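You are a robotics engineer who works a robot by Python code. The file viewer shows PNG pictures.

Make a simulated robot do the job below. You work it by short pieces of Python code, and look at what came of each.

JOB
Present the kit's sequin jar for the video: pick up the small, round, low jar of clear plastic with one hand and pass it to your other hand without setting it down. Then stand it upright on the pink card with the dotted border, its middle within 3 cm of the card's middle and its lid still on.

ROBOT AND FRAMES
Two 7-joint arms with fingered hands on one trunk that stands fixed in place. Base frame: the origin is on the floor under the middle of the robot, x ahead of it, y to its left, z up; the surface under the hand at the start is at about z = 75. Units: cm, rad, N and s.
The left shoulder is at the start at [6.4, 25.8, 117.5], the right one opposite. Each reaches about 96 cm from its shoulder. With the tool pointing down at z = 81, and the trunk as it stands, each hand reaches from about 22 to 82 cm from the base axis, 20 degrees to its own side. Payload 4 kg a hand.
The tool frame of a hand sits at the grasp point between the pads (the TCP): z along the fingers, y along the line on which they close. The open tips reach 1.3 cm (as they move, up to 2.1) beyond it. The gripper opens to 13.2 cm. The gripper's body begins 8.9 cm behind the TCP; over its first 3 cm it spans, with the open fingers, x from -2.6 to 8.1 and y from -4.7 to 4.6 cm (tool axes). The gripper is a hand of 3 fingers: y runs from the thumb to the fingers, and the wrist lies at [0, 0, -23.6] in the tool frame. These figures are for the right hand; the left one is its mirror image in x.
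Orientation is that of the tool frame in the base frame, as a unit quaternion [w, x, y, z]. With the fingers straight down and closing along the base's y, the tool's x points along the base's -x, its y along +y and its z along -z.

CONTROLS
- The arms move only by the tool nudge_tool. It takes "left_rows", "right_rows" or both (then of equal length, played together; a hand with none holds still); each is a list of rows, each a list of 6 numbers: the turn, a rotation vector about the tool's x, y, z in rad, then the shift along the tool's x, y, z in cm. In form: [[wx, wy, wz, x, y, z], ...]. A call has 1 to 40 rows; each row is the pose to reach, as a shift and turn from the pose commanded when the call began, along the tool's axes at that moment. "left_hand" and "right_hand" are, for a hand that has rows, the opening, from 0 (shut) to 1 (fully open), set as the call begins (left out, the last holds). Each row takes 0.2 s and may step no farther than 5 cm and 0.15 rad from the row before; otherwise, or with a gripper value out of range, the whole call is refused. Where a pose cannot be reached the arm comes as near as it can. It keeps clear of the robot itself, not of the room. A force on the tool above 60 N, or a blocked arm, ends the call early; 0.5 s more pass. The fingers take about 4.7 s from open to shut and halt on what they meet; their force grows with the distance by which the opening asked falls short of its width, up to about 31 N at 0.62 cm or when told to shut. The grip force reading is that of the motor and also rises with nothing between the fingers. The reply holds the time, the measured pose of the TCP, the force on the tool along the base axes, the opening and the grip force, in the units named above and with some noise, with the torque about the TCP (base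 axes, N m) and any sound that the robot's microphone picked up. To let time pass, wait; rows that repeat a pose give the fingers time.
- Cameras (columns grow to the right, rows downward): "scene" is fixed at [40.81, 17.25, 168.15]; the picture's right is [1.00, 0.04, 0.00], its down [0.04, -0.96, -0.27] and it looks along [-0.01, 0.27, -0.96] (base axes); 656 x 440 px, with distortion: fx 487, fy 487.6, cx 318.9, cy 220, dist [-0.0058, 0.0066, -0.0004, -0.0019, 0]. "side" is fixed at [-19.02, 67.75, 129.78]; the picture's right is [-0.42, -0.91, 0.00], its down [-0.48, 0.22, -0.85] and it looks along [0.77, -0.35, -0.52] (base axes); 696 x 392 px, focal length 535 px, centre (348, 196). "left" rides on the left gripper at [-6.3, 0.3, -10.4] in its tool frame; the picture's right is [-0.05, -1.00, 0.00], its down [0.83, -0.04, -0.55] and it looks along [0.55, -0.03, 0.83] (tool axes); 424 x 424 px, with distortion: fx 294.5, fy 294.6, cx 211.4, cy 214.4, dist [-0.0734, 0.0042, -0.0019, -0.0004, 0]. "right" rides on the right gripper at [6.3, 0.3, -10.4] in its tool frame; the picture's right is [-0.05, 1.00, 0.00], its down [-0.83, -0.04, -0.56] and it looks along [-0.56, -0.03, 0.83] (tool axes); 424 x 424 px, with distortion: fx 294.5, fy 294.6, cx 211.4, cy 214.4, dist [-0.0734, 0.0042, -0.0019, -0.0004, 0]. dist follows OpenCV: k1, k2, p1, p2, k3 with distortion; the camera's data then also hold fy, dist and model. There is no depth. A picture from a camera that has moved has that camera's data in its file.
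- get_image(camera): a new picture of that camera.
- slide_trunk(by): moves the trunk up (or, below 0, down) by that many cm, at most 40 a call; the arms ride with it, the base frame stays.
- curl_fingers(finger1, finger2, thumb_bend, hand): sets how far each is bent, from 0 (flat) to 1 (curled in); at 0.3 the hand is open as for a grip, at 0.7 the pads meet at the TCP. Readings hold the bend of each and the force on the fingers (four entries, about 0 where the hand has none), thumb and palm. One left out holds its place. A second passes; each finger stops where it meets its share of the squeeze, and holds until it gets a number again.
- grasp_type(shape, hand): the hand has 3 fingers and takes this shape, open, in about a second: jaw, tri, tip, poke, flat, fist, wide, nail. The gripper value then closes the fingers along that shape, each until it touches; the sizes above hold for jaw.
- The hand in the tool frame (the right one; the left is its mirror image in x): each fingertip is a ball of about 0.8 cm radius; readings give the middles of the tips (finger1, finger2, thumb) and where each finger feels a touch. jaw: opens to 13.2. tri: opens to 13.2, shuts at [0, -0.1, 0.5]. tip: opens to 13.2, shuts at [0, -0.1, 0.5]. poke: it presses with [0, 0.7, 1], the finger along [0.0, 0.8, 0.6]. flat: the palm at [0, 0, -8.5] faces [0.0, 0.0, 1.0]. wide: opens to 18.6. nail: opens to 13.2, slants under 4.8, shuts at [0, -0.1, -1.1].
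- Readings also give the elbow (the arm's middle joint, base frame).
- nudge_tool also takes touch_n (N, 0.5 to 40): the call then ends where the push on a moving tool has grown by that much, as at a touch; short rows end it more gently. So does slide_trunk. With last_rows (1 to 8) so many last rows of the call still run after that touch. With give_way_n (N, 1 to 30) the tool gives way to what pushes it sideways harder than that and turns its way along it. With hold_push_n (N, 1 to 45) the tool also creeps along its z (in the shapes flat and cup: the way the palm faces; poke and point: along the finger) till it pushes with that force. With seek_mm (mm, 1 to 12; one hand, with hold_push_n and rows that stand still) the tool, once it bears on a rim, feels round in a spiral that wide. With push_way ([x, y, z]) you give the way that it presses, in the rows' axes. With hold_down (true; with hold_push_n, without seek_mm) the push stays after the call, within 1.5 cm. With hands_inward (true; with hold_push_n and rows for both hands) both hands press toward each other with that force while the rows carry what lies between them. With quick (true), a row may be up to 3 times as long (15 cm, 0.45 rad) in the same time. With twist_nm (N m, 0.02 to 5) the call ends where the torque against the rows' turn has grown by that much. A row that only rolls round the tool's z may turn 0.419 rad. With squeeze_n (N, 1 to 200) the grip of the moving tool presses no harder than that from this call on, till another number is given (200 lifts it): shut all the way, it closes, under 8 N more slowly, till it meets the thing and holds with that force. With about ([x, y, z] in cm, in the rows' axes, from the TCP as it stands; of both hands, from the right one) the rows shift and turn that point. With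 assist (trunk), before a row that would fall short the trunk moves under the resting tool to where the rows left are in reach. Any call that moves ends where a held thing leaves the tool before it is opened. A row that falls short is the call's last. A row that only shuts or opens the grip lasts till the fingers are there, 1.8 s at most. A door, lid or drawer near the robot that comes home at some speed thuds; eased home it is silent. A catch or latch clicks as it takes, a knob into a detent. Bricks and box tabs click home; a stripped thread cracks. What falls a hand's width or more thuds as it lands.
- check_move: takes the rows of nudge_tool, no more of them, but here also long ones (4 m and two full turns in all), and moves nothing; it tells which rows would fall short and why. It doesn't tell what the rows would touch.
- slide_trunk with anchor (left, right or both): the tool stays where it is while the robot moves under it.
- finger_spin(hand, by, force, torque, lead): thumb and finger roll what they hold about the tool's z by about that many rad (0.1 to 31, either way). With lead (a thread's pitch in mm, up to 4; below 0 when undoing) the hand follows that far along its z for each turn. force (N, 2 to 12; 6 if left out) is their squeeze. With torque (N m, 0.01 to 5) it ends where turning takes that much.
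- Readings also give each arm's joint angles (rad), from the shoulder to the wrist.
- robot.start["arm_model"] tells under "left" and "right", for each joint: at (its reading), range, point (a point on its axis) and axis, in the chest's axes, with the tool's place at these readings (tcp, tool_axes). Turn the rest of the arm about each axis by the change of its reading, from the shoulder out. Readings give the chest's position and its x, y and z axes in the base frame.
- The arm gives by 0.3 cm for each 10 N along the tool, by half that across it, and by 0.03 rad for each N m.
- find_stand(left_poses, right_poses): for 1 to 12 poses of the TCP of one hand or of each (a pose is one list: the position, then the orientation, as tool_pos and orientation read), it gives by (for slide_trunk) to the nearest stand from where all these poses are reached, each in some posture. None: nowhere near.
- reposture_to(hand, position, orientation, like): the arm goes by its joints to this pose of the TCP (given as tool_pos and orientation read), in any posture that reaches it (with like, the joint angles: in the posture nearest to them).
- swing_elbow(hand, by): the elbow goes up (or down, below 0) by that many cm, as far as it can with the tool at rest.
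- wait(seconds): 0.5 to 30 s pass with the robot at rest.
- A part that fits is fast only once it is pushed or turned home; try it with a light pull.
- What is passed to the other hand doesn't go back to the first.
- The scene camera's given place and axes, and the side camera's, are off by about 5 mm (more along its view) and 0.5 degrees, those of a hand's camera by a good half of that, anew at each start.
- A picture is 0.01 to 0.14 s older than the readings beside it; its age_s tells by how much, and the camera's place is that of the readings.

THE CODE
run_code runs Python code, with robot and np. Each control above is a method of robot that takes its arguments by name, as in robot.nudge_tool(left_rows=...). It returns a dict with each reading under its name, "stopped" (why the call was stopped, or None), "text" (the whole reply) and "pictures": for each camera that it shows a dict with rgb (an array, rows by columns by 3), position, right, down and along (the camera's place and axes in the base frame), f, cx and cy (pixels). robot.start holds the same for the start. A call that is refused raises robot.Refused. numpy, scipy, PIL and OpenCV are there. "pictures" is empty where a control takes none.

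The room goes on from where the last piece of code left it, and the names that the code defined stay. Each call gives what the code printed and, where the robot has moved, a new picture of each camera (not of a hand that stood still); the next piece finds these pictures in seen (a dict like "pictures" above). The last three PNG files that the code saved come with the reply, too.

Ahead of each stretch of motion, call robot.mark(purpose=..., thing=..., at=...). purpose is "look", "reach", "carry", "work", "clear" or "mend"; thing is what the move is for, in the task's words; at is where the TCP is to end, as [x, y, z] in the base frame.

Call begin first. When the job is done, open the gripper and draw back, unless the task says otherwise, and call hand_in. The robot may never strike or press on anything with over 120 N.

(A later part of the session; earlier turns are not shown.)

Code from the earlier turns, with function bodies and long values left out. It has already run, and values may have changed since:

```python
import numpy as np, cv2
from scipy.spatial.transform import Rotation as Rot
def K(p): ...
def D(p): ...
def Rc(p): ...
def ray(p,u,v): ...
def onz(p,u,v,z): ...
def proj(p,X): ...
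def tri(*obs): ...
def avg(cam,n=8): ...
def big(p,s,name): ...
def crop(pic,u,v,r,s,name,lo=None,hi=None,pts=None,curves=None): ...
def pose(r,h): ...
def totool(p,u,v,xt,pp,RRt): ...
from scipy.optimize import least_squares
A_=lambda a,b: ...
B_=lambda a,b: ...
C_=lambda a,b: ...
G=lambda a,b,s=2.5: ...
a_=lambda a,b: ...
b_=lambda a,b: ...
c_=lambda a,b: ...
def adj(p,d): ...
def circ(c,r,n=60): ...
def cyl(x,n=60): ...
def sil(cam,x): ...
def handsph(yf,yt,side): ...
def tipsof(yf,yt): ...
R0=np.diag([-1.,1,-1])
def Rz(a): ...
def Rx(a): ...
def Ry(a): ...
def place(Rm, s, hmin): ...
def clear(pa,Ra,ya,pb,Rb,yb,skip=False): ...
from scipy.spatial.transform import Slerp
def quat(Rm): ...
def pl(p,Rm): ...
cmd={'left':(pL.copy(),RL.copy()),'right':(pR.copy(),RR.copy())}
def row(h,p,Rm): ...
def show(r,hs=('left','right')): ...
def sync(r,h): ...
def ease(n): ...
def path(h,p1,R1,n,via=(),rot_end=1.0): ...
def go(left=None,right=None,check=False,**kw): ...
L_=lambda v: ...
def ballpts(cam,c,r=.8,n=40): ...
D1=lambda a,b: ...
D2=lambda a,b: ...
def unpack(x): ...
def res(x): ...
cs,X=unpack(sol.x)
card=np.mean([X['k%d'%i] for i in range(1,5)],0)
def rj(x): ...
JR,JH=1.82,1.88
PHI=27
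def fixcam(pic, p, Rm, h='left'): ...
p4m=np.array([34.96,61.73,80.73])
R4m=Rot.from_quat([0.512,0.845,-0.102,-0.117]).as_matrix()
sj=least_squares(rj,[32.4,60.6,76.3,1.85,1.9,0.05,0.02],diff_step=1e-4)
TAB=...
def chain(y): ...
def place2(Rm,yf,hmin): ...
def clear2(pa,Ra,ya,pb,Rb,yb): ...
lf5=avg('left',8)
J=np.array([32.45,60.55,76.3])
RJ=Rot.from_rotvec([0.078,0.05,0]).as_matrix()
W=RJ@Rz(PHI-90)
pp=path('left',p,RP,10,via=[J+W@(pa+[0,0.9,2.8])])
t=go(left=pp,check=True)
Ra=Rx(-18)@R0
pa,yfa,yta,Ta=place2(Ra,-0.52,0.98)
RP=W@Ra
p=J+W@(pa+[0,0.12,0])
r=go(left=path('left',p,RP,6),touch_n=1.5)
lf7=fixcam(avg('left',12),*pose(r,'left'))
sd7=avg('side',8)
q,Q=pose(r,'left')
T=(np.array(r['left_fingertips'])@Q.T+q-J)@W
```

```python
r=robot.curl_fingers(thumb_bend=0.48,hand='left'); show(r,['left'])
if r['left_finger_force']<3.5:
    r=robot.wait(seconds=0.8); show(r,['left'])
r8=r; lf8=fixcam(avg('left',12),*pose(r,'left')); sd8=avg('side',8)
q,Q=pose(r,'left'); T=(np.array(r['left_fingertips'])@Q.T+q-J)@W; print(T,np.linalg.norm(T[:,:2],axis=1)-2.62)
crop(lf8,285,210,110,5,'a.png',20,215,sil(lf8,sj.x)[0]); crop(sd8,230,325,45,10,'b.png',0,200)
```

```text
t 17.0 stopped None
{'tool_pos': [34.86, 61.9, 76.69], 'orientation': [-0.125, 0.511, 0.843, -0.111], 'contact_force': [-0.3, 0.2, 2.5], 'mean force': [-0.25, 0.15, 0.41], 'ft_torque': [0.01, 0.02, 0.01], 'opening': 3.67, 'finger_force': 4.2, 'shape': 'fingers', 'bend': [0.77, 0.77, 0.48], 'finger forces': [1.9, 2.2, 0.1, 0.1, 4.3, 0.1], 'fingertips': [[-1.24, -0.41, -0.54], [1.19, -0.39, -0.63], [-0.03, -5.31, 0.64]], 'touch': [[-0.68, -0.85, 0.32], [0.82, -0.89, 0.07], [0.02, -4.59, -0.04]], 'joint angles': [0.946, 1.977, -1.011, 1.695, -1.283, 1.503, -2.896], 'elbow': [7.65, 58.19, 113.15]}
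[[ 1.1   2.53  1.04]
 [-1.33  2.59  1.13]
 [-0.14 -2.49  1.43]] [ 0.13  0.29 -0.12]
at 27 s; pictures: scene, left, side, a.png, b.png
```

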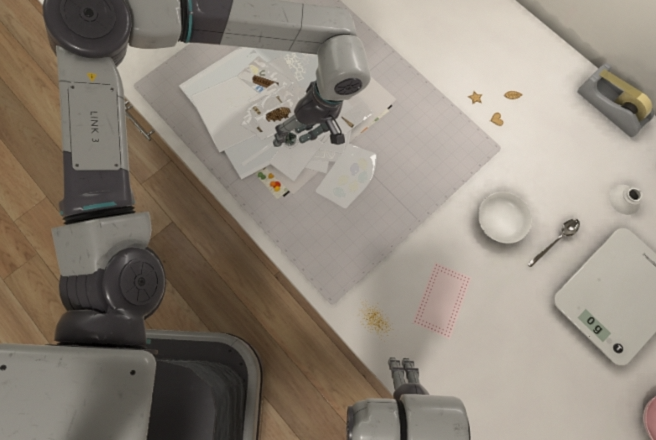

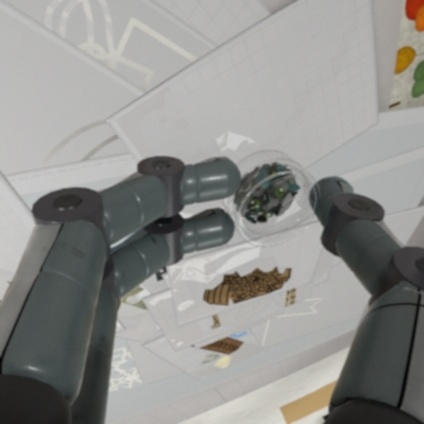

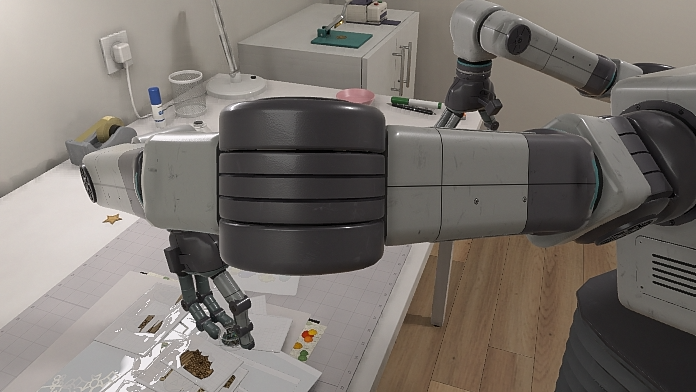

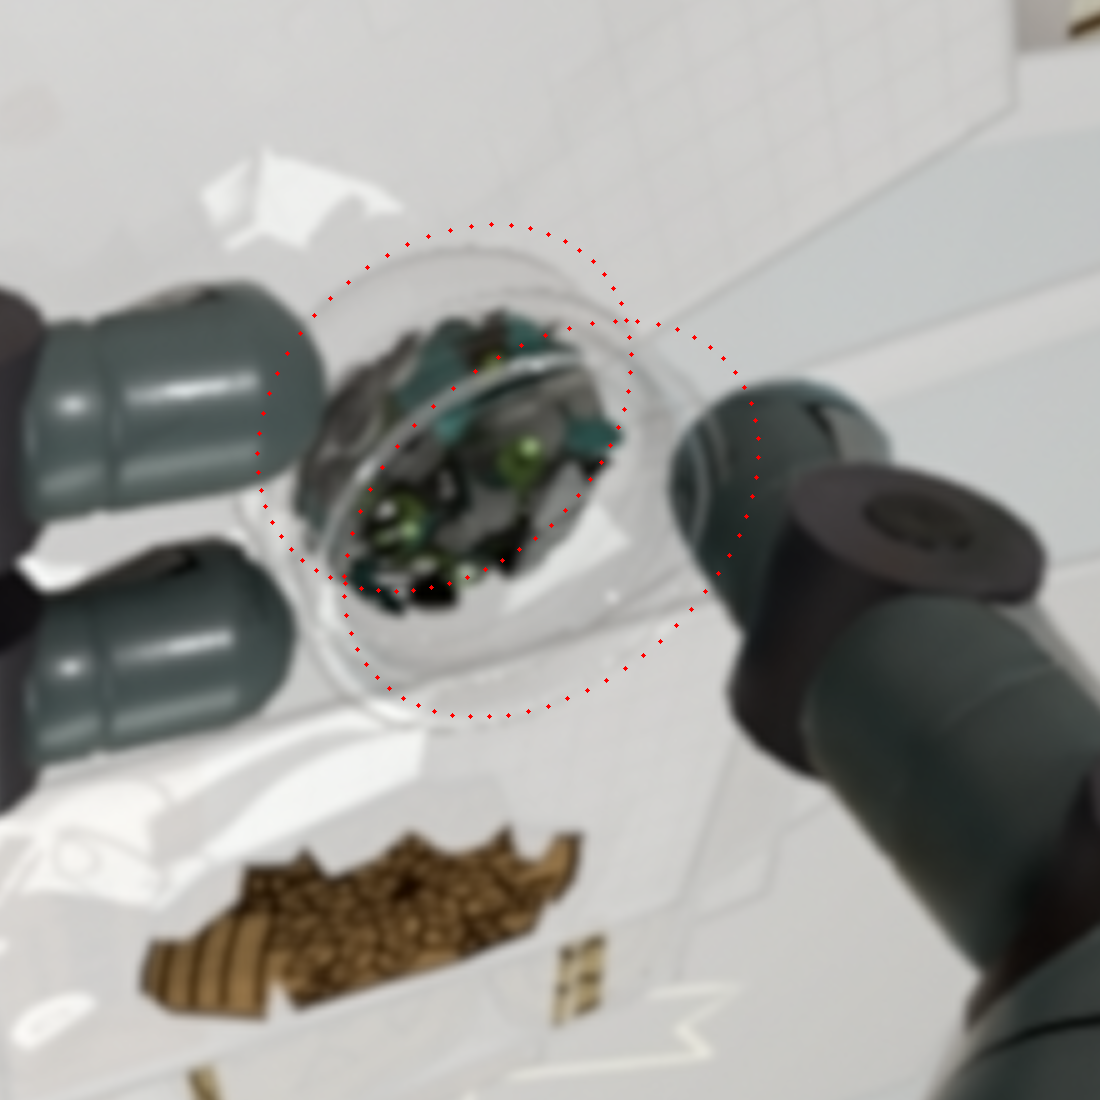

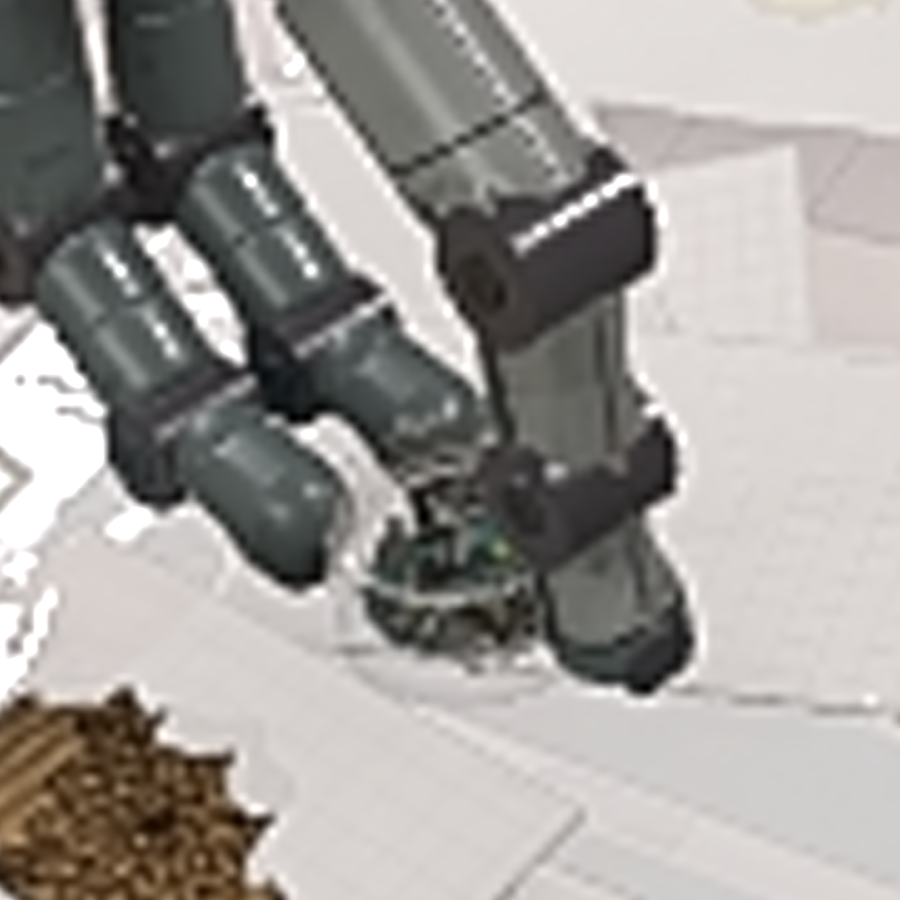

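```python
yfa,yta=-0.4,5.31
tipsL=np.array(r8['left_fingertips'])
f=least_squares(lambda x:np.linalg.norm((tipsL@Ra.T)[:,:2]+x[:2],axis=1)-x[2],[0,2,2.6]).x
pa=np.array([f[0],f[1],1.05-(tipsL@Ra.T)[:2,2].mean()]); print(f,pa)
Rb=Rz(101)@Ry(-22)@R0; pb,yfb,ytb,Tb=place(Rb,0,.85); print(Tb)
for d,o in [(0,yfb),(0,3.6),(1,3.6),(2,3.6),(3,3.6),(4,3.6)]:
    print(d,o,clear2(pa,Ra,(yfa,yta),pb-Rb[:,2]*d+[0,-.3*d,0],Rb,(o,o)))
H=np.array([51,36,81.]); WH=Rz(50-90)
hl=(H+WH@pa,WH@Ra); hpre=(H+WH@(pb-Rb[:,2]*3.5+[0,-1.5,0]),WH@Rb); hr=(H+WH@pb,WH@Rb)
WP=Rz(45-90); put=(card+WP@pb,WP@Rb)
p0=cmd['left'][0]; n=26
lp=path('left',*hl,n,via=[p0+[0,0,9],hl[0]+[-4,8,2]])
sl=Slerp([0,1],Rot.from_matrix([cmd['left'][1],hl[1]]))
lp=[(q,sl(float(np.clip((s-.08)/.92,0,1))).as_matrix()) for (q,_),s in zip(lp,ease(n))]
rp=path('right',*hpre,n,via=[hpre[0]+[-2,-12,2]])
print([min(c[0] for c in clear2(*a,(yfa,yta),*b,(3.7,3.7))) for a,b in zip(lp,rp)])
print(np.array([q for q,_ in lp[:8]]))
print(go(right=[hpre,hr,put],check=True))
t=go(left=lp+[hl],right=rp+[hr],check=True); print(t)
if 'every row' in t:
    robot.mark(purpose='carry',thing='sequin jar',at=L_(hl[0]))
    r=go(left=lp,right=rp,right_hand=0.44); show(r)
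    r9=r
```

```text
[0.02 2.58 2.67] [0.02 2.58 0.37]
[[-2.09 -1.54  0.85]
 [-2.52  0.64  1.75]
 [ 2.55  0.5   1.3 ]]
0 2.4749548232822094 [(0.66, 'fb2', 't2'), (1.5, 'palm', 'box')]
0 3.6 [(1.31, 'fb2', 't2'), (1.5, 'palm', 'box')]
1 3.6 [(1.49, 't2', 'fa2'), (2.43, 'palm', 'box')]
2 3.6 [(1.42, 't2', 'fa2'), (3.33, 'palm', 'box')]
3 3.6 [(1.52, 't1', 'fa2'), (4.25, 'palm', 'box')]
4 3.6 [(1.56, 't1', 'fb2'), (4.47, 'palm', 'fb1')]
[39.83, 39.5, 38.95, 38.15, 37.15, 35.95, 34.5, 32.67, 30.52, 28.18, 25.69, 23.16, 20.67, 18.33, 16.25, 13.34, 10.24, 7.47, 4.98, 2.76, 1.11, 0.37, 0.59, 1.13, 1.55, 1.7]
[[34.95 61.78 76.8 ]
 [34.97 61.77 77.13]
 [35.01 61.72 77.63]
 [35.11 61.6  78.27]
 [35.32 61.36 78.99]
 [35.65 60.98 79.74]
 [36.13 60.41 80.48]
 [36.78 59.64 81.18]]
every row is in reach
right fingertips at the last pose, as now bent (base frame): [[57.0, 32.7, 75.7], [58.2, 34.5, 76.6], [70.0, 25.2, 76.2]]
every row is in reach
left fingertips at the last pose, as now bent (base frame): [[53.4, 37.0, 81.8], [51.5, 38.5, 81.8], [49.2, 33.9, 82.3]]
right fingertips at the last pose, as now bent (base frame): [[44.0, 38.4, 81.8], [45.1, 40.3, 82.7], [57.6, 32.1, 82.3]]
t 39.0 stopped None
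{'tool_pos': [52.57, 37.9, 81.2], 'orientation': [-0.053, 0.34, 0.928, -0.146], 'contact_force': [0.1, 0.2, -0.2], 'ft_torque': [-0.03, 0.0, 0.01], 'opening': 3.62, 'finger_force': 5.0, 'shape': 'fingers', 'bend': [0.77, 0.77, 0.47], 'finger forces': [2.1, 2.9, 0.1, 0.0, 4.8, 0.0], 'fingertips': [[-1.24, -0.41, -0.54], [1.31, -0.32, -0.49], [0.02, -5.21, 0.47]], 'touch': [[-0.71, -0.8, 0.24], [0.73, -1.01, 0.04], [0.02, -4.56, -0.11]], 'joint angles': [1.148, 1.244, -0.656, 1.688, -1.482, 1.862, -1.887], 'elbow': [23.14, 57.12, 95.99]}
{'tool_pos': [49.35, 33.34, 85.99], 'orientation': [0.162, -0.499, 0.846, 0.097], 'contact_force': [-0.1, -0.9, 1.2], 'ft_torque': [-0.02, 0.0, 0.0], 'opening': 5.68, 'finger_force': 0.0, 'shape': 'jaw', 'bend': [0.53, 0.53, 0.53], 'finger forces': [0.0, 0.0, 0.1, 0.0, 0.1, 0.0], 'fingertips': [[1.24, 3.65, 0.64], [-1.2, 3.57, 0.64], [-0.02, -3.84, 0.34]], 'joint angles': [1.871, -0.307, -1.447, 1.501, 1.255, -1.421, -0.834], 'elbow': [43.49, -12.86, 101.68]}
at 39 s; pictures: scene, right, left, side
```

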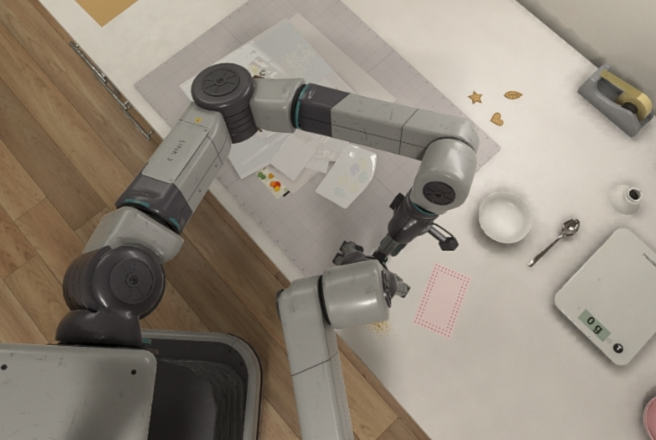

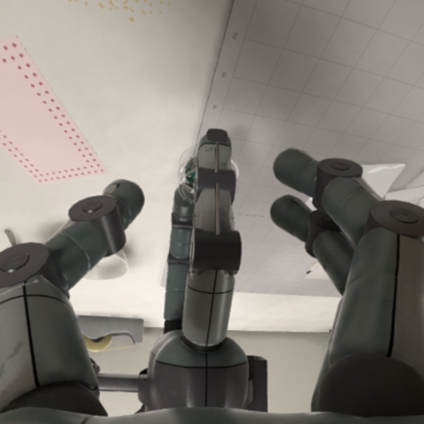

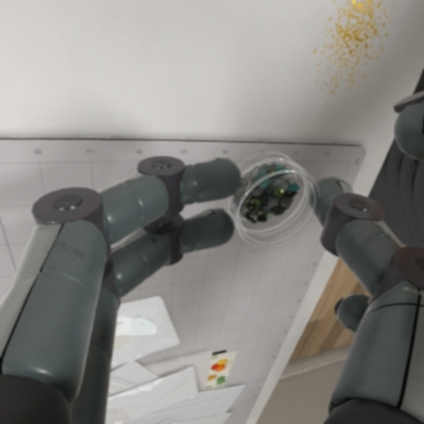

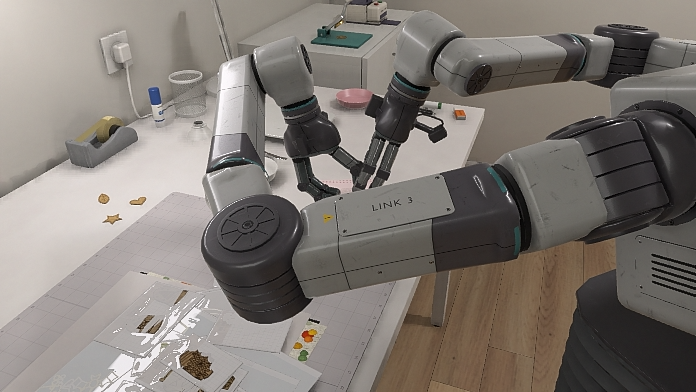

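```python
lf9=fixcam(seen['left'],*pose(r9,'left')); rt9=dict(seen['right'])
xj=np.r_[H,JR,JH,0,0]
ql,Ql=pose(r9,'left');qr,Qr=pose(r9,'right')
print(cmd['left'][0],ql,cmd['right'][0],qr)
TL=ql+np.array(r9['left_fingertips'])@Ql.T; TR=qr+np.array(r9['right_fingertips'])@Qr.T
print((TL-H)@WH)
crop(lf9,275,200,65,8,'a.png',20,215,sil(lf9,xj)[0])
crop(rt9,210,185,115,5,'b.png',0,190,np.vstack([sil(rt9,xj)[0]]+[ballpts(rt9,c) for c in TR]+[ballpts(rt9,TL[2],n=16)]))
crop(lf9,320,210,135,4,'c.png',0,170,np.vstack([ballpts(lf9,c) for c in np.r_[TR,TL]]))
```

```text
[52.67 37.96 81.37] [52.57 37.9  81.2 ] [49.4  33.45 86.1 ] [49.35 33.34 85.99]
[[ 1.22  2.23  0.84]
 [-1.33  2.32  0.76]
 [-0.06 -2.64  1.35]]
at 39 s; pictures: a.png, b.png, c.png
```

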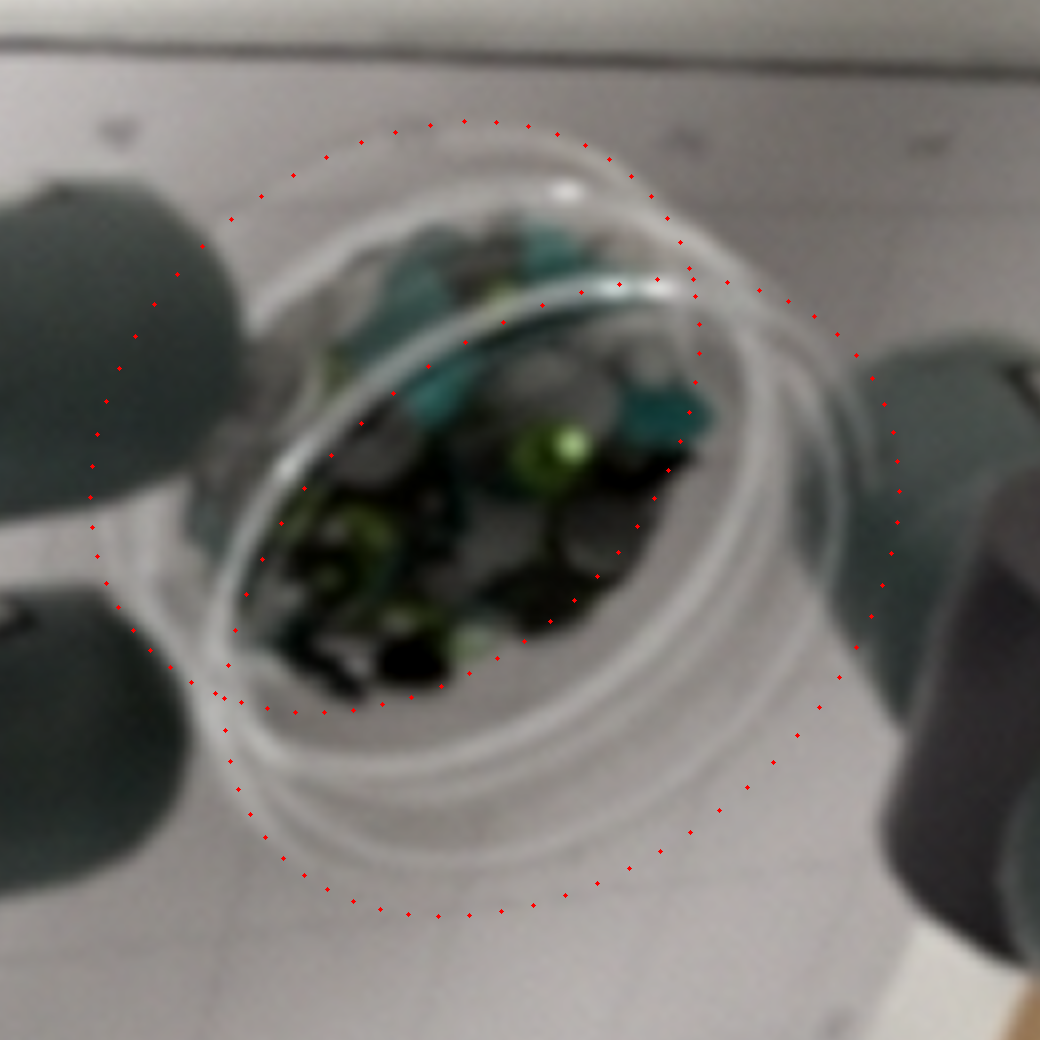

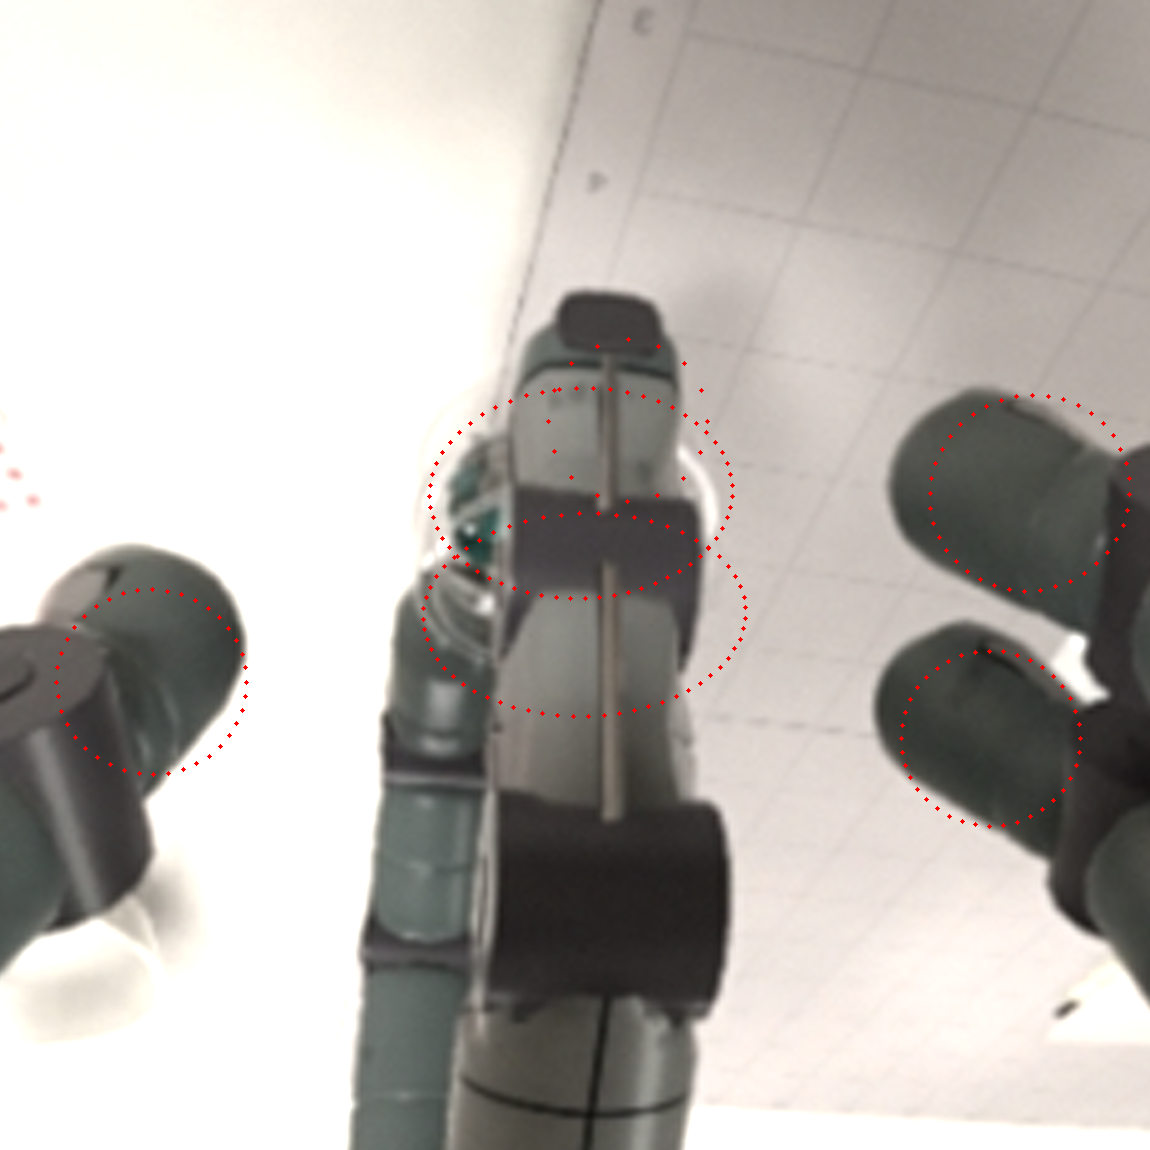

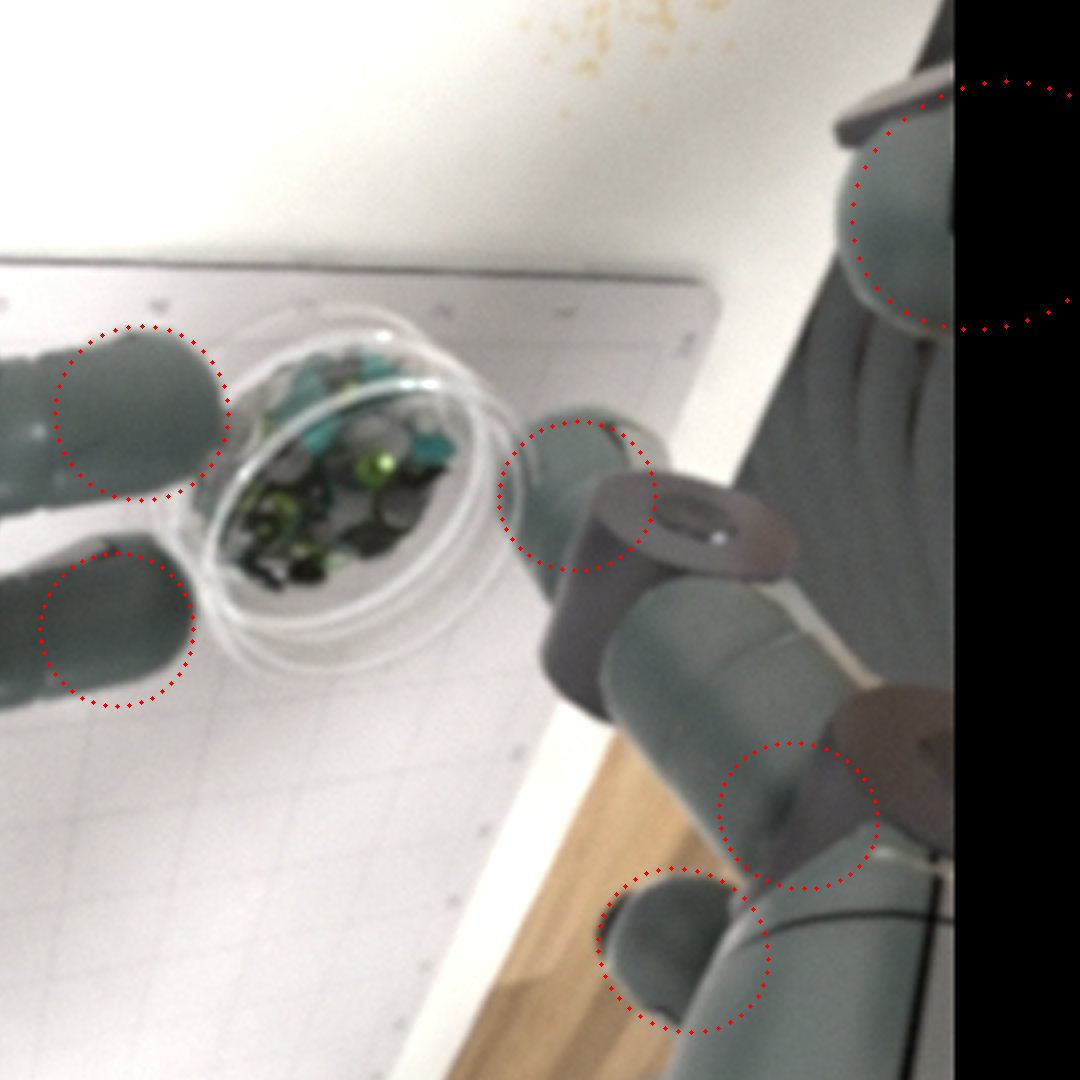

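```python
E_=lambda L:np.array([(210+a/8,135+b/8) for a,b in L])
top=E_([(620,287),(500,302),(400,355),(290,465),(225,600),(220,690),(270,800),(370,850),(470,858),(600,820),(720,735),(810,620),(838,510),(815,400),(740,315)])
mid=E_([(565,190),(470,195),(370,235),(270,300),(140,550),(170,640),(270,755),(400,765),(540,720),(660,625),(735,510),(757,400),(730,300),(650,225)])
bot=E_([(250,225),(350,155),(470,125),(560,135),(620,175),(105,540)])
def ringres(cam,uvs,c,nrm,rad):
    o=[]
    for u,v in uvs:
        a,d=ray(cam,u,v); P_=a+d*((c-a)@nrm)/(d@nrm); o.append(np.linalg.norm(P_-c)-rad)
    return o
def rr(x):
    nrm=Rot.from_rotvec([x[3],x[4],0]).apply([0,0,1]); c=x[:3]
    e=ringres(lf9,top,c+nrm*x[5],nrm,x[6])+ringres(lf9,mid,c+nrm*x[7],nrm,x[8])+ringres(lf9,bot,c,nrm,1.76)
    d=TL-c; d=np.linalg.norm(d-np.outer(d@nrm,nrm),axis=1)
    return np.r_[np.array(e)/.03,(d-2.6)/.06,(x[8]-1.78)/.04,(c[2]-80.85)/.15,(x[5]-1.85)/.15]
s=least_squares(rr,[51,36,80.85,0,0,1.8,1.7,1.0,1.78]); print(s.x,np.degrees(s.x[3:5]),s.cost)
nrm=Rot.from_rotvec([s.x[3],s.x[4],0]).apply([0,0,1]); print(nrm@WH,(TL-s.x[:3])@nrm)
for rr_ in (r8,r9):
    print((np.array(rr_['left_touch'])-np.array(rr_['left_fingertips']))@Ra.T)
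```

```text
[50.93 35.98 80.9  -0.03  0.03  1.65  1.68  0.71  1.74] [-1.99  1.69] 13.727583340746113
[0.   0.05 1.  ] [1.04 0.97 1.33]
[[-0.56 -0.68 -0.68]
 [ 0.37 -0.69 -0.51]
 [-0.05  0.89  0.42]]
[[-0.53 -0.61 -0.62]
 [ 0.58 -0.82 -0.29]
 [ 0.    0.8   0.35]]
at 39 s; pictures: none, as the robot has not moved
```

```python
JR=1.8
HJ=np.array([50.93,35.97,80.88]); WJ=WH@Rx(-1.7)
Rb=Rz(101)@Ry(-20.7)@R0; pb,yfb,ytb,Tb=place(Rb,0.1,.9); print(Tb)
tgt=(HJ+WJ@pb,WJ@Rb)
print(clear2(ql,Ql,(yfa,yta),*tgt,(yfb,ytb)),clear2(ql,Ql,(yfa,yta),*tgt,(3.1,3.3)))
offR=qr-cmd['right'][0]; offL=ql-cmd['left'][0]
rp=path('right',tgt[0]-offR,tgt[1],10)
print([min(c[0] for c in clear2(ql,Ql,(yfa,yta),b[0]+offR,b[1],(3.1,3.3))) for b in rp])
t=go(right=rp,check=True); print(t)
if 'every row' in t:
    robot.mark(purpose='reach',thing='sequin jar in the left hand',at=L_(tgt[0]))
    r=go(right=rp,right_hand=0.37,squeeze_n=5,touch_n=3); show(r); r10=r
    lf10=fixcam(avg('left',2),*pose(r,'left')); rt10=avg('right',1); rt10['cx']-=4.5; rt10['cy']-=5
    ql,Ql=pose(r,'left');qr,Qr=pose(r,'right')
    TL=ql+np.array(r['left_fingertips'])@Ql.T; TR=qr+np.array(r['right_fingertips'])@Qr.T
    print((TL-HJ)@WJ); T=(TR-HJ)@WJ; print(T,np.linalg.norm(T[:,:2],axis=1)-2.6)
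    crop(lf10,280,190,125,4.4,'a.png',0,190,np.vstack([ballpts(lf10,c) for c in TR]))
    crop(rt10,210,195,115,4.5,'b.png',0,190,np.vstack([sil(rt10,np.r_[HJ,1.8,1.78,-.02,.02])[0]]))
```

```text
[[-2.07 -1.55  0.9 ]
 [-2.49  0.66  1.75]
 [ 2.53  0.5   1.31]]
[(0.59, 'fb2', 't2'), (0.92, 'palm', 'box')] [(1.0, 'fb2', 't2'), (0.92, 'palm', 'box')]
[1.02, 1.05, 1.08, 0.97, 0.93, 0.97, 1.08, 1.21, 1.03, 0.92]
right hand would fall short: row 9, 10 (row 9: the arm would meet the robot's body; short by 0.5 cm and 0.0 rad; no clear posture reaches the last pose from here; it does with the tool turned by [0.122, 0.209, 0.087] rad about the base axes; with assist the robot looks for a place from which the rows are in reach)
right fingertips at the last pose, as now bent (base frame): [[47.3, 36.7, 81.8], [48.4, 38.7, 82.5], [54.3, 34.1, 82.3]]
at 39 s; pictures: scene, side
```

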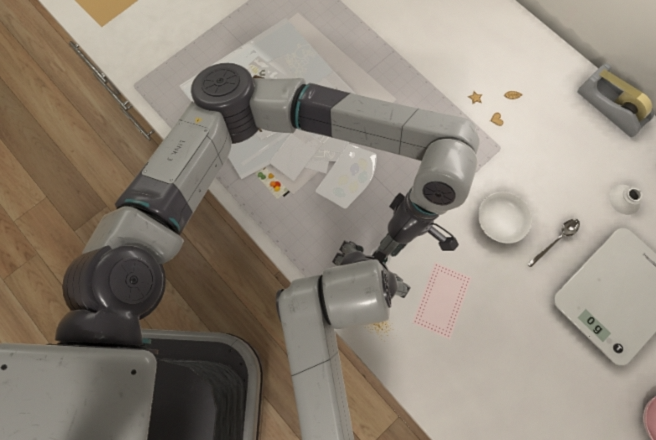

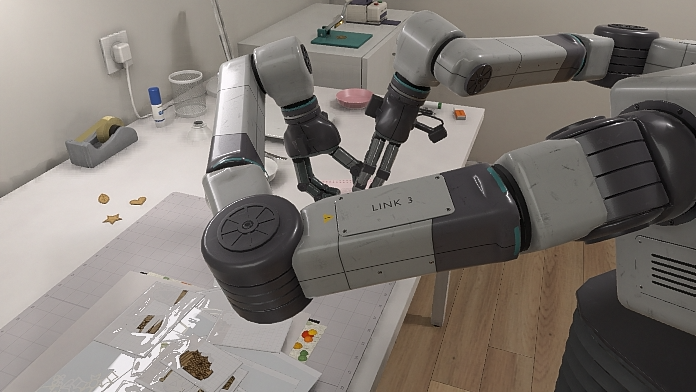

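```python
def rt_target(b,az,hmin,xt=0):
    Rb=Rz(az)@Ry(-b)@R0@Rx(xt); pb,yfb,ytb,Tb=place(Rb,0.1,hmin); return (HJ+WJ@pb,WJ@Rb),Rb,pb,Tb,(yfb,ytb)
for az in (96,101,105):
    for b in (21,22,23,24,25,26):
        tg,_,_,Tb,yy=rt_target(b,az,.85)
        t=go(right=path('right',tg[0]-offR,tg[1],10),check=True)
        print(az,b,Tb[:,2],clear2(ql,Ql,(yfa,yta),*tg,yy),t.split('\n')[0][:125])
```

```text
96 21 [0.85 1.71 1.27] [(0.4, 'fa2', 'fb2'), (0.98, 'palm', 'box')] right hand would fall short: row 8, 9, 10 (row 8: the arm would meet the robot's body; short by 0.4 cm and 0.017 rad; no clea
96 22 [0.85 1.75 1.29] [(0.42, 'fa2', 'fb2'), (1.16, 'palm', 'box')] right hand would fall short: row 9, 10 (row 9: the arm would meet the robot's body; short by 0.3 cm and 0.0 rad; no clear pos
96 23 [0.85 1.79 1.3 ] [(0.45, 'fa2', 'fb2'), (1.34, 'palm', 'box')] every row is in reach
96 24 [0.85 1.83 1.32] [(0.47, 'fa2', 'fb2'), (1.51, 'palm', 'box')] every row is in reach
96 25 [0.85 1.86 1.34] [(0.5, 'fa2', 'fb2'), (1.69, 'palm', 'box')] every row is in reach
96 26 [0.85 1.9  1.36] [(0.53, 'fa2', 'fb2'), (1.87, 'palm', 'box')] every row is in reach
101 21 [0.85 1.71 1.27] [(0.58, 'fb2', 't2'), (0.95, 'palm', 'box')] right hand would fall short: row 9, 10 (row 9: the arm would meet the robot's body; short by 0.3 cm and 0.0 rad; no clear pos
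101 22 [0.85 1.75 1.29] [(0.58, 'fb2', 't2'), (1.13, 'palm', 'box')] every row is in reach
101 23 [0.85 1.79 1.3 ] [(0.58, 'fb2', 't2'), (1.3, 'palm', 'box')] every row is in reach
101 24 [0.85 1.83 1.32] [(0.59, 'fb2', 't2'), (1.47, 'palm', 'box')] every row is in reach
101 25 [0.85 1.86 1.34] [(0.59, 'fb2', 't2'), (1.65, 'palm', 'box')] every row is in reach
101 26 [0.85 1.9  1.36] [(0.6, 'fb2', 't2'), (1.82, 'palm', 'box')] every row is in reach
105 21 [0.85 1.71 1.27] [(0.42, 'fb2', 't2'), (0.93, 'palm', 'box')] every row is in reach
105 22 [0.85 1.75 1.29] [(0.42, 'fb2', 't2'), (1.1, 'palm', 'box')] every row is in reach
105 23 [0.85 1.79 1.3 ] [(0.43, 'fb2', 't2'), (1.27, 'palm', 'box')] every row is in reach
105 24 [0.85 1.83 1.32] [(0.43, 'fb2', 't2'), (1.44, 'palm', 'box')] every row is in reach
105 25 [0.85 1.86 1.34] [(0.43, 'fb2', 't2'), (1.61, 'palm', 'box')] every row is in reach
105 26 [0.85 1.9  1.36] [(0.44, 'fb2', 't2'), (1.79, 'palm', 'box')] every row is in reach
at 39 s; pictures: scene, side
```

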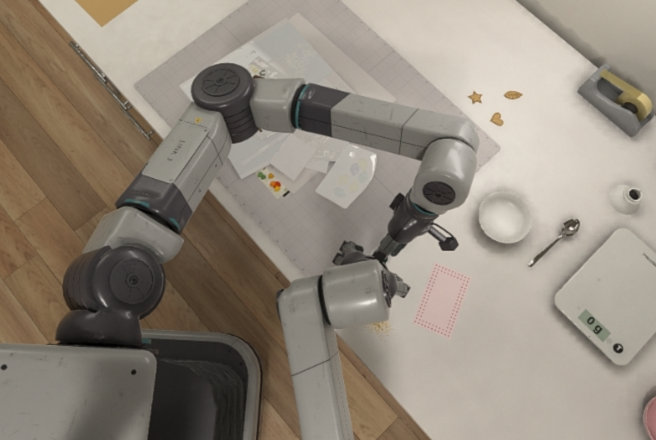

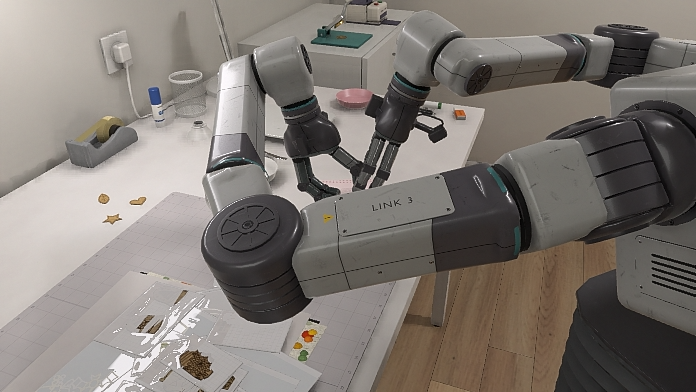

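```python
tgt,Rb,pb,Tb,(yfb,ytb)=rt_target(22.8,102.5,.85)
rp=path('right',tgt[0]-offR,tgt[1],10)
t=go(right=rp,check=True); print(t)
def look():
    global lfx,rtx,ql,Ql,qr,Qr,TL,TR
    lfx=fixcam(avg('left',1),*pose(r,'left')); rtx=avg('right',1); rtx['cx']-=4.5; rtx['cy']-=5
    ql,Ql=pose(r,'left');qr,Qr=pose(r,'right')
    TL=ql+np.array(r['left_fingertips'])@Ql.T; TR=qr+np.array(r['right_fingertips'])@Qr.T
    print((TL-HJ)@WJ); T=(TR-HJ)@WJ; print(T,np.linalg.norm(T[:,:2],axis=1)-2.6)
    crop(lfx,280,190,125,4.4,'a.png',0,190,np.vstack([ballpts(lfx,c) for c in TR]))
    crop(rtx,210,195,115,4.5,'b.png',0,190,np.vstack([sil(rtx,np.r_[HJ,1.8,1.78,-.02,.02])[0]]))
if 'every row' in t:
    robot.mark(purpose='reach',thing='sequin jar in the left hand',at=L_(tgt[0]))
    r=go(right=rp,right_hand=0.37,squeeze_n=5,touch_n=3); show(r); r10=r
    look(); print(tgt[0],qr)
```

```text
every row is in reach
right fingertips at the last pose, as now bent (base frame): [[47.2, 36.7, 81.7], [48.3, 38.6, 82.6], [54.3, 34.2, 82.3]]
t 41.5 stopped None
{'tool_pos': [52.57, 37.9, 81.2], 'orientation': [-0.053, 0.34, 0.928, -0.146], 'contact_force': [-0.6, 0.8, -0.2], 'ft_torque': [0.02, 0.0, 0.02], 'opening': 3.62, 'finger_force': 5.3, 'shape': 'fingers', 'bend': [0.77, 0.77, 0.47], 'finger forces': [2.0, 3.0, 0.0, 0.0, 4.8, 0.0], 'fingertips': [[-1.24, -0.41, -0.54], [1.31, -0.32, -0.49], [0.02, -5.21, 0.47]], 'touch': [[-0.68, -0.79, 0.12], [0.82, -0.84, 0.1], [-0.02, -4.64, -0.05]], 'joint angles': [1.148, 1.244, -0.656, 1.688, -1.482, 1.864, -1.887], 'elbow': [23.14, 57.12, 95.99]}
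{'tool_pos': [50.86, 35.87, 82.69], 'orientation': [0.156, -0.51, 0.84, 0.098], 'contact_force': [0.4, 0.0, 0.5], 'ft_torque': [-0.03, 0.01, 0.0], 'opening': 4.9, 'finger_force': 0.1, 'shape': 'jaw', 'bend': [0.55, 0.55, 0.55], 'finger forces': [0.1, 0.0, 0.0, 0.0, 0.0, 0.0], 'fingertips': [[1.2, 3.26, 0.51], [-1.16, 3.27, 0.52], [0.01, -3.26, 0.35]], 'joint angles': [1.834, -0.386, -1.491, 1.34, 1.246, -1.358, -0.93], 'elbow': [42.35, -9.78, 100.79]}
[[ 1.25  2.27  1.03]
 [-1.3   2.36  0.95]
 [-0.03 -2.61  1.39]]
[[-2.97 -1.77  0.87]
 [-3.46  0.35  1.77]
 [ 3.16  0.66  1.48]] [0.86 0.88 0.63]
[50.88 35.8  82.74] [50.86 35.87 82.69]
at 42 s; pictures: scene, right, side, a.png, b.png
```

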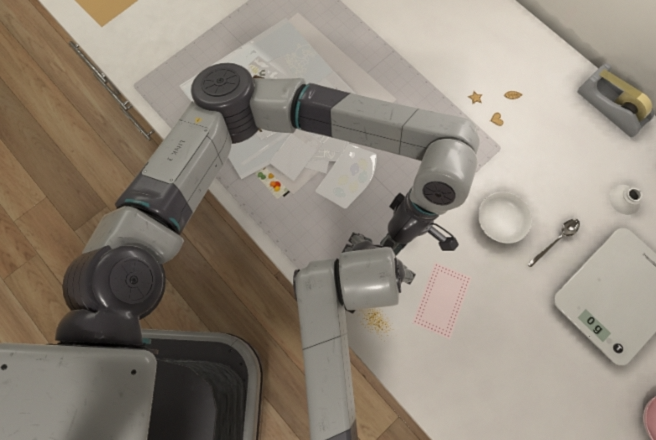

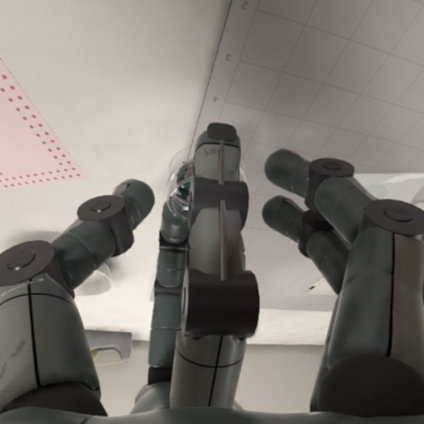

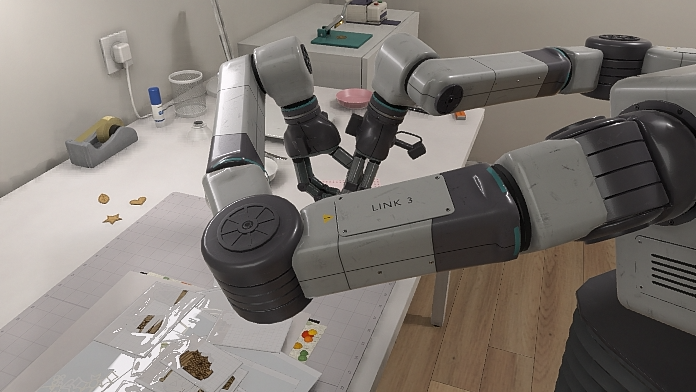

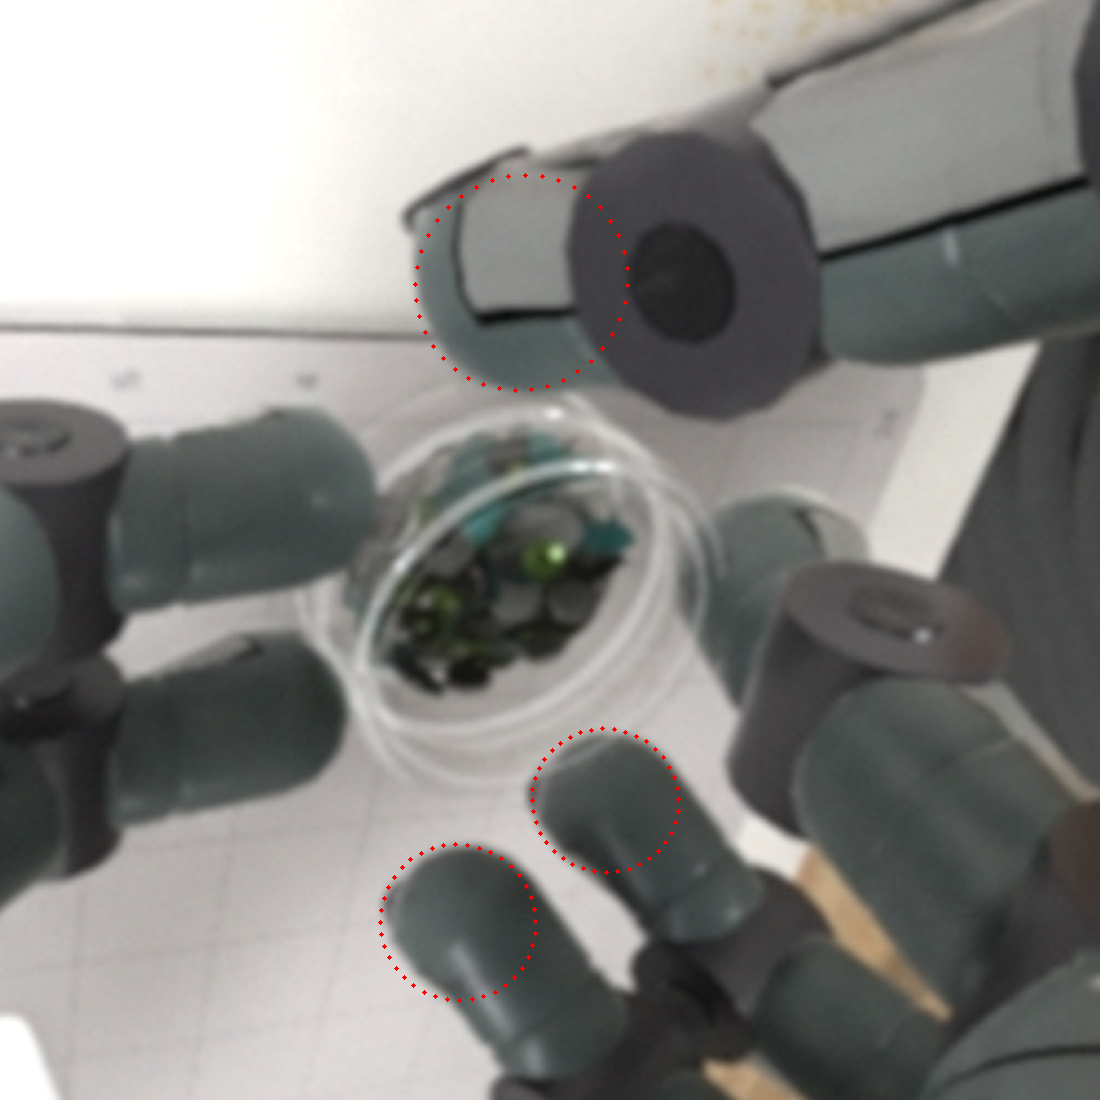

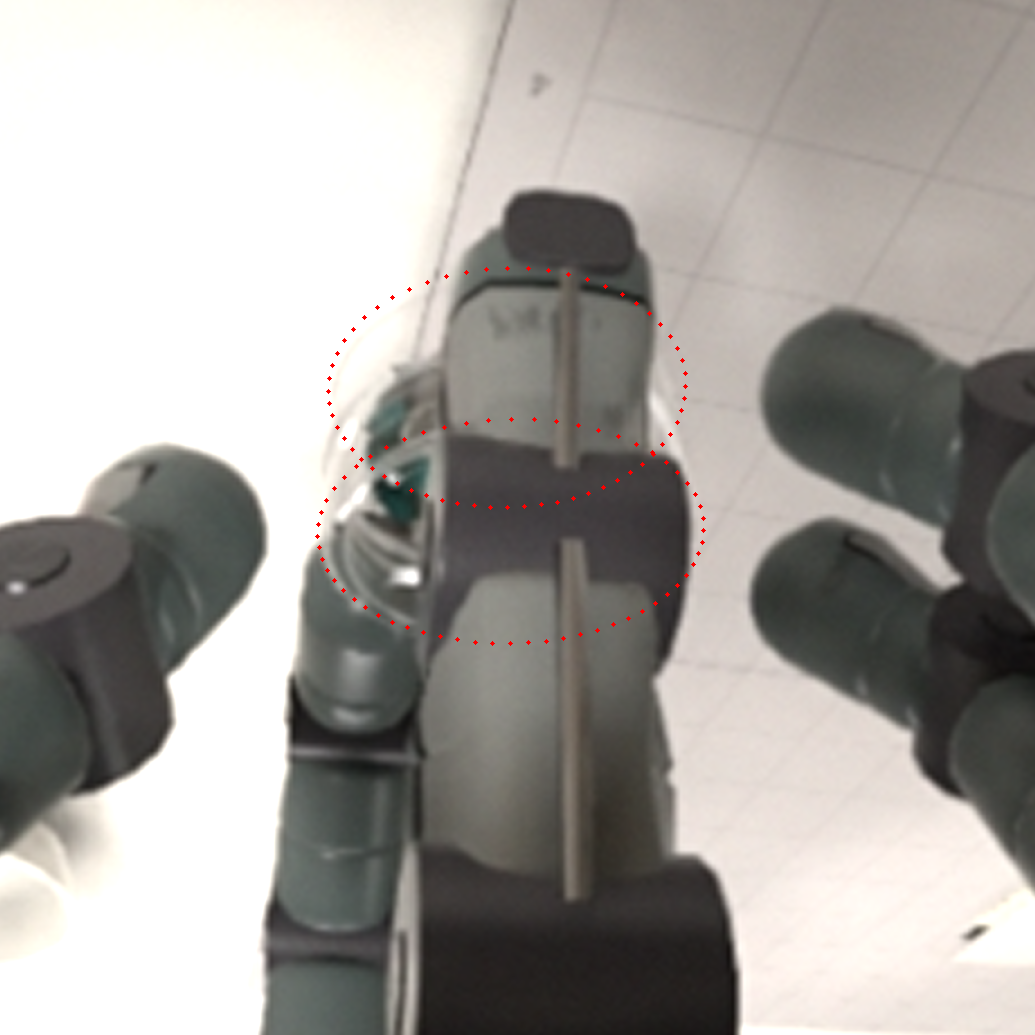

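```python
r=go(right=[cmd['right']],right_hand=0.0,squeeze_n=5); show(r)
if r['right_finger_force']<3.5:
    r=robot.wait(seconds=0.7); show(r)
r11=r; look()
print((np.array(r['right_touch'])@Qr.T+qr-HJ)@WJ if 'right_touch' in r and all(x is not None and len(x)==3 for x in r['right_touch']) else None)
```

```text
t 42.9 stopped None
{'tool_pos': [52.57, 37.9, 81.2], 'orientation': [-0.053, 0.34, 0.928, -0.146], 'contact_force': [-0.3, 1.0, 0.7], 'mean force': [0.04, 0.01, 0.01], 'ft_torque': [-0.01, 0.01, 0.01], 'opening': 3.62, 'finger_force': 4.7, 'shape': 'fingers', 'bend': [0.77, 0.77, 0.47], 'finger forces': [2.2, 2.5, 0.1, 0.0, 4.8, 0.0], 'fingertips': [[-1.24, -0.41, -0.54], [1.23, -0.29, -0.45], [0.02, -5.21, 0.47]], 'touch': [[-0.73, -0.84, 0.22], [0.8, -0.9, 0.03], [0.04, -4.55, -0.12]], 'joint angles': [1.148, 1.244, -0.656, 1.688, -1.482, 1.864, -1.887], 'elbow': [23.14, 57.12, 95.99]}
{'tool_pos': [50.91, 35.85, 82.68], 'orientation': [0.155, -0.511, 0.84, 0.098], 'contact_force': [0.4, 0.3, 0.2], 'mean force': [0.05, -0.01, 0.02], 'ft_torque': [-0.02, 0.01, -0.05], 'opening': 3.24, 'finger_force': 4.9, 'shape': 'jaw', 'bend': [0.61, 0.6, 0.6], 'finger forces': [2.0, 1.9, 0.1, 0.1, 4.1, 0.0], 'fingertips': [[1.17, 2.32, 0.48], [-1.22, 2.35, 0.51], [-0.08, -2.5, 0.41]], 'touch': [[0.98, 1.71, 0.6], [-0.92, 1.77, 0.47], [-0.07, -1.72, 0.46]], 'joint angles': [1.834, -0.386, -1.491, 1.34, 1.244, -1.358, -0.93], 'elbow': [42.58, -10.14, 100.72]}
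[[ 1.25  2.27  1.03]
 [-1.22  2.37  0.91]
 [-0.03 -2.61  1.39]]
[[-2.   -1.54  0.9 ]
 [-2.52  0.62  1.8 ]
 [ 2.45  0.62  1.45]] [-0.07 -0.   -0.07]
[[-1.46 -1.19  0.86]
 [-1.89  0.46  1.72]
 [ 1.69  0.46  1.4 ]]
at 43 s; pictures: scene, right, side, a.png, b.png
```

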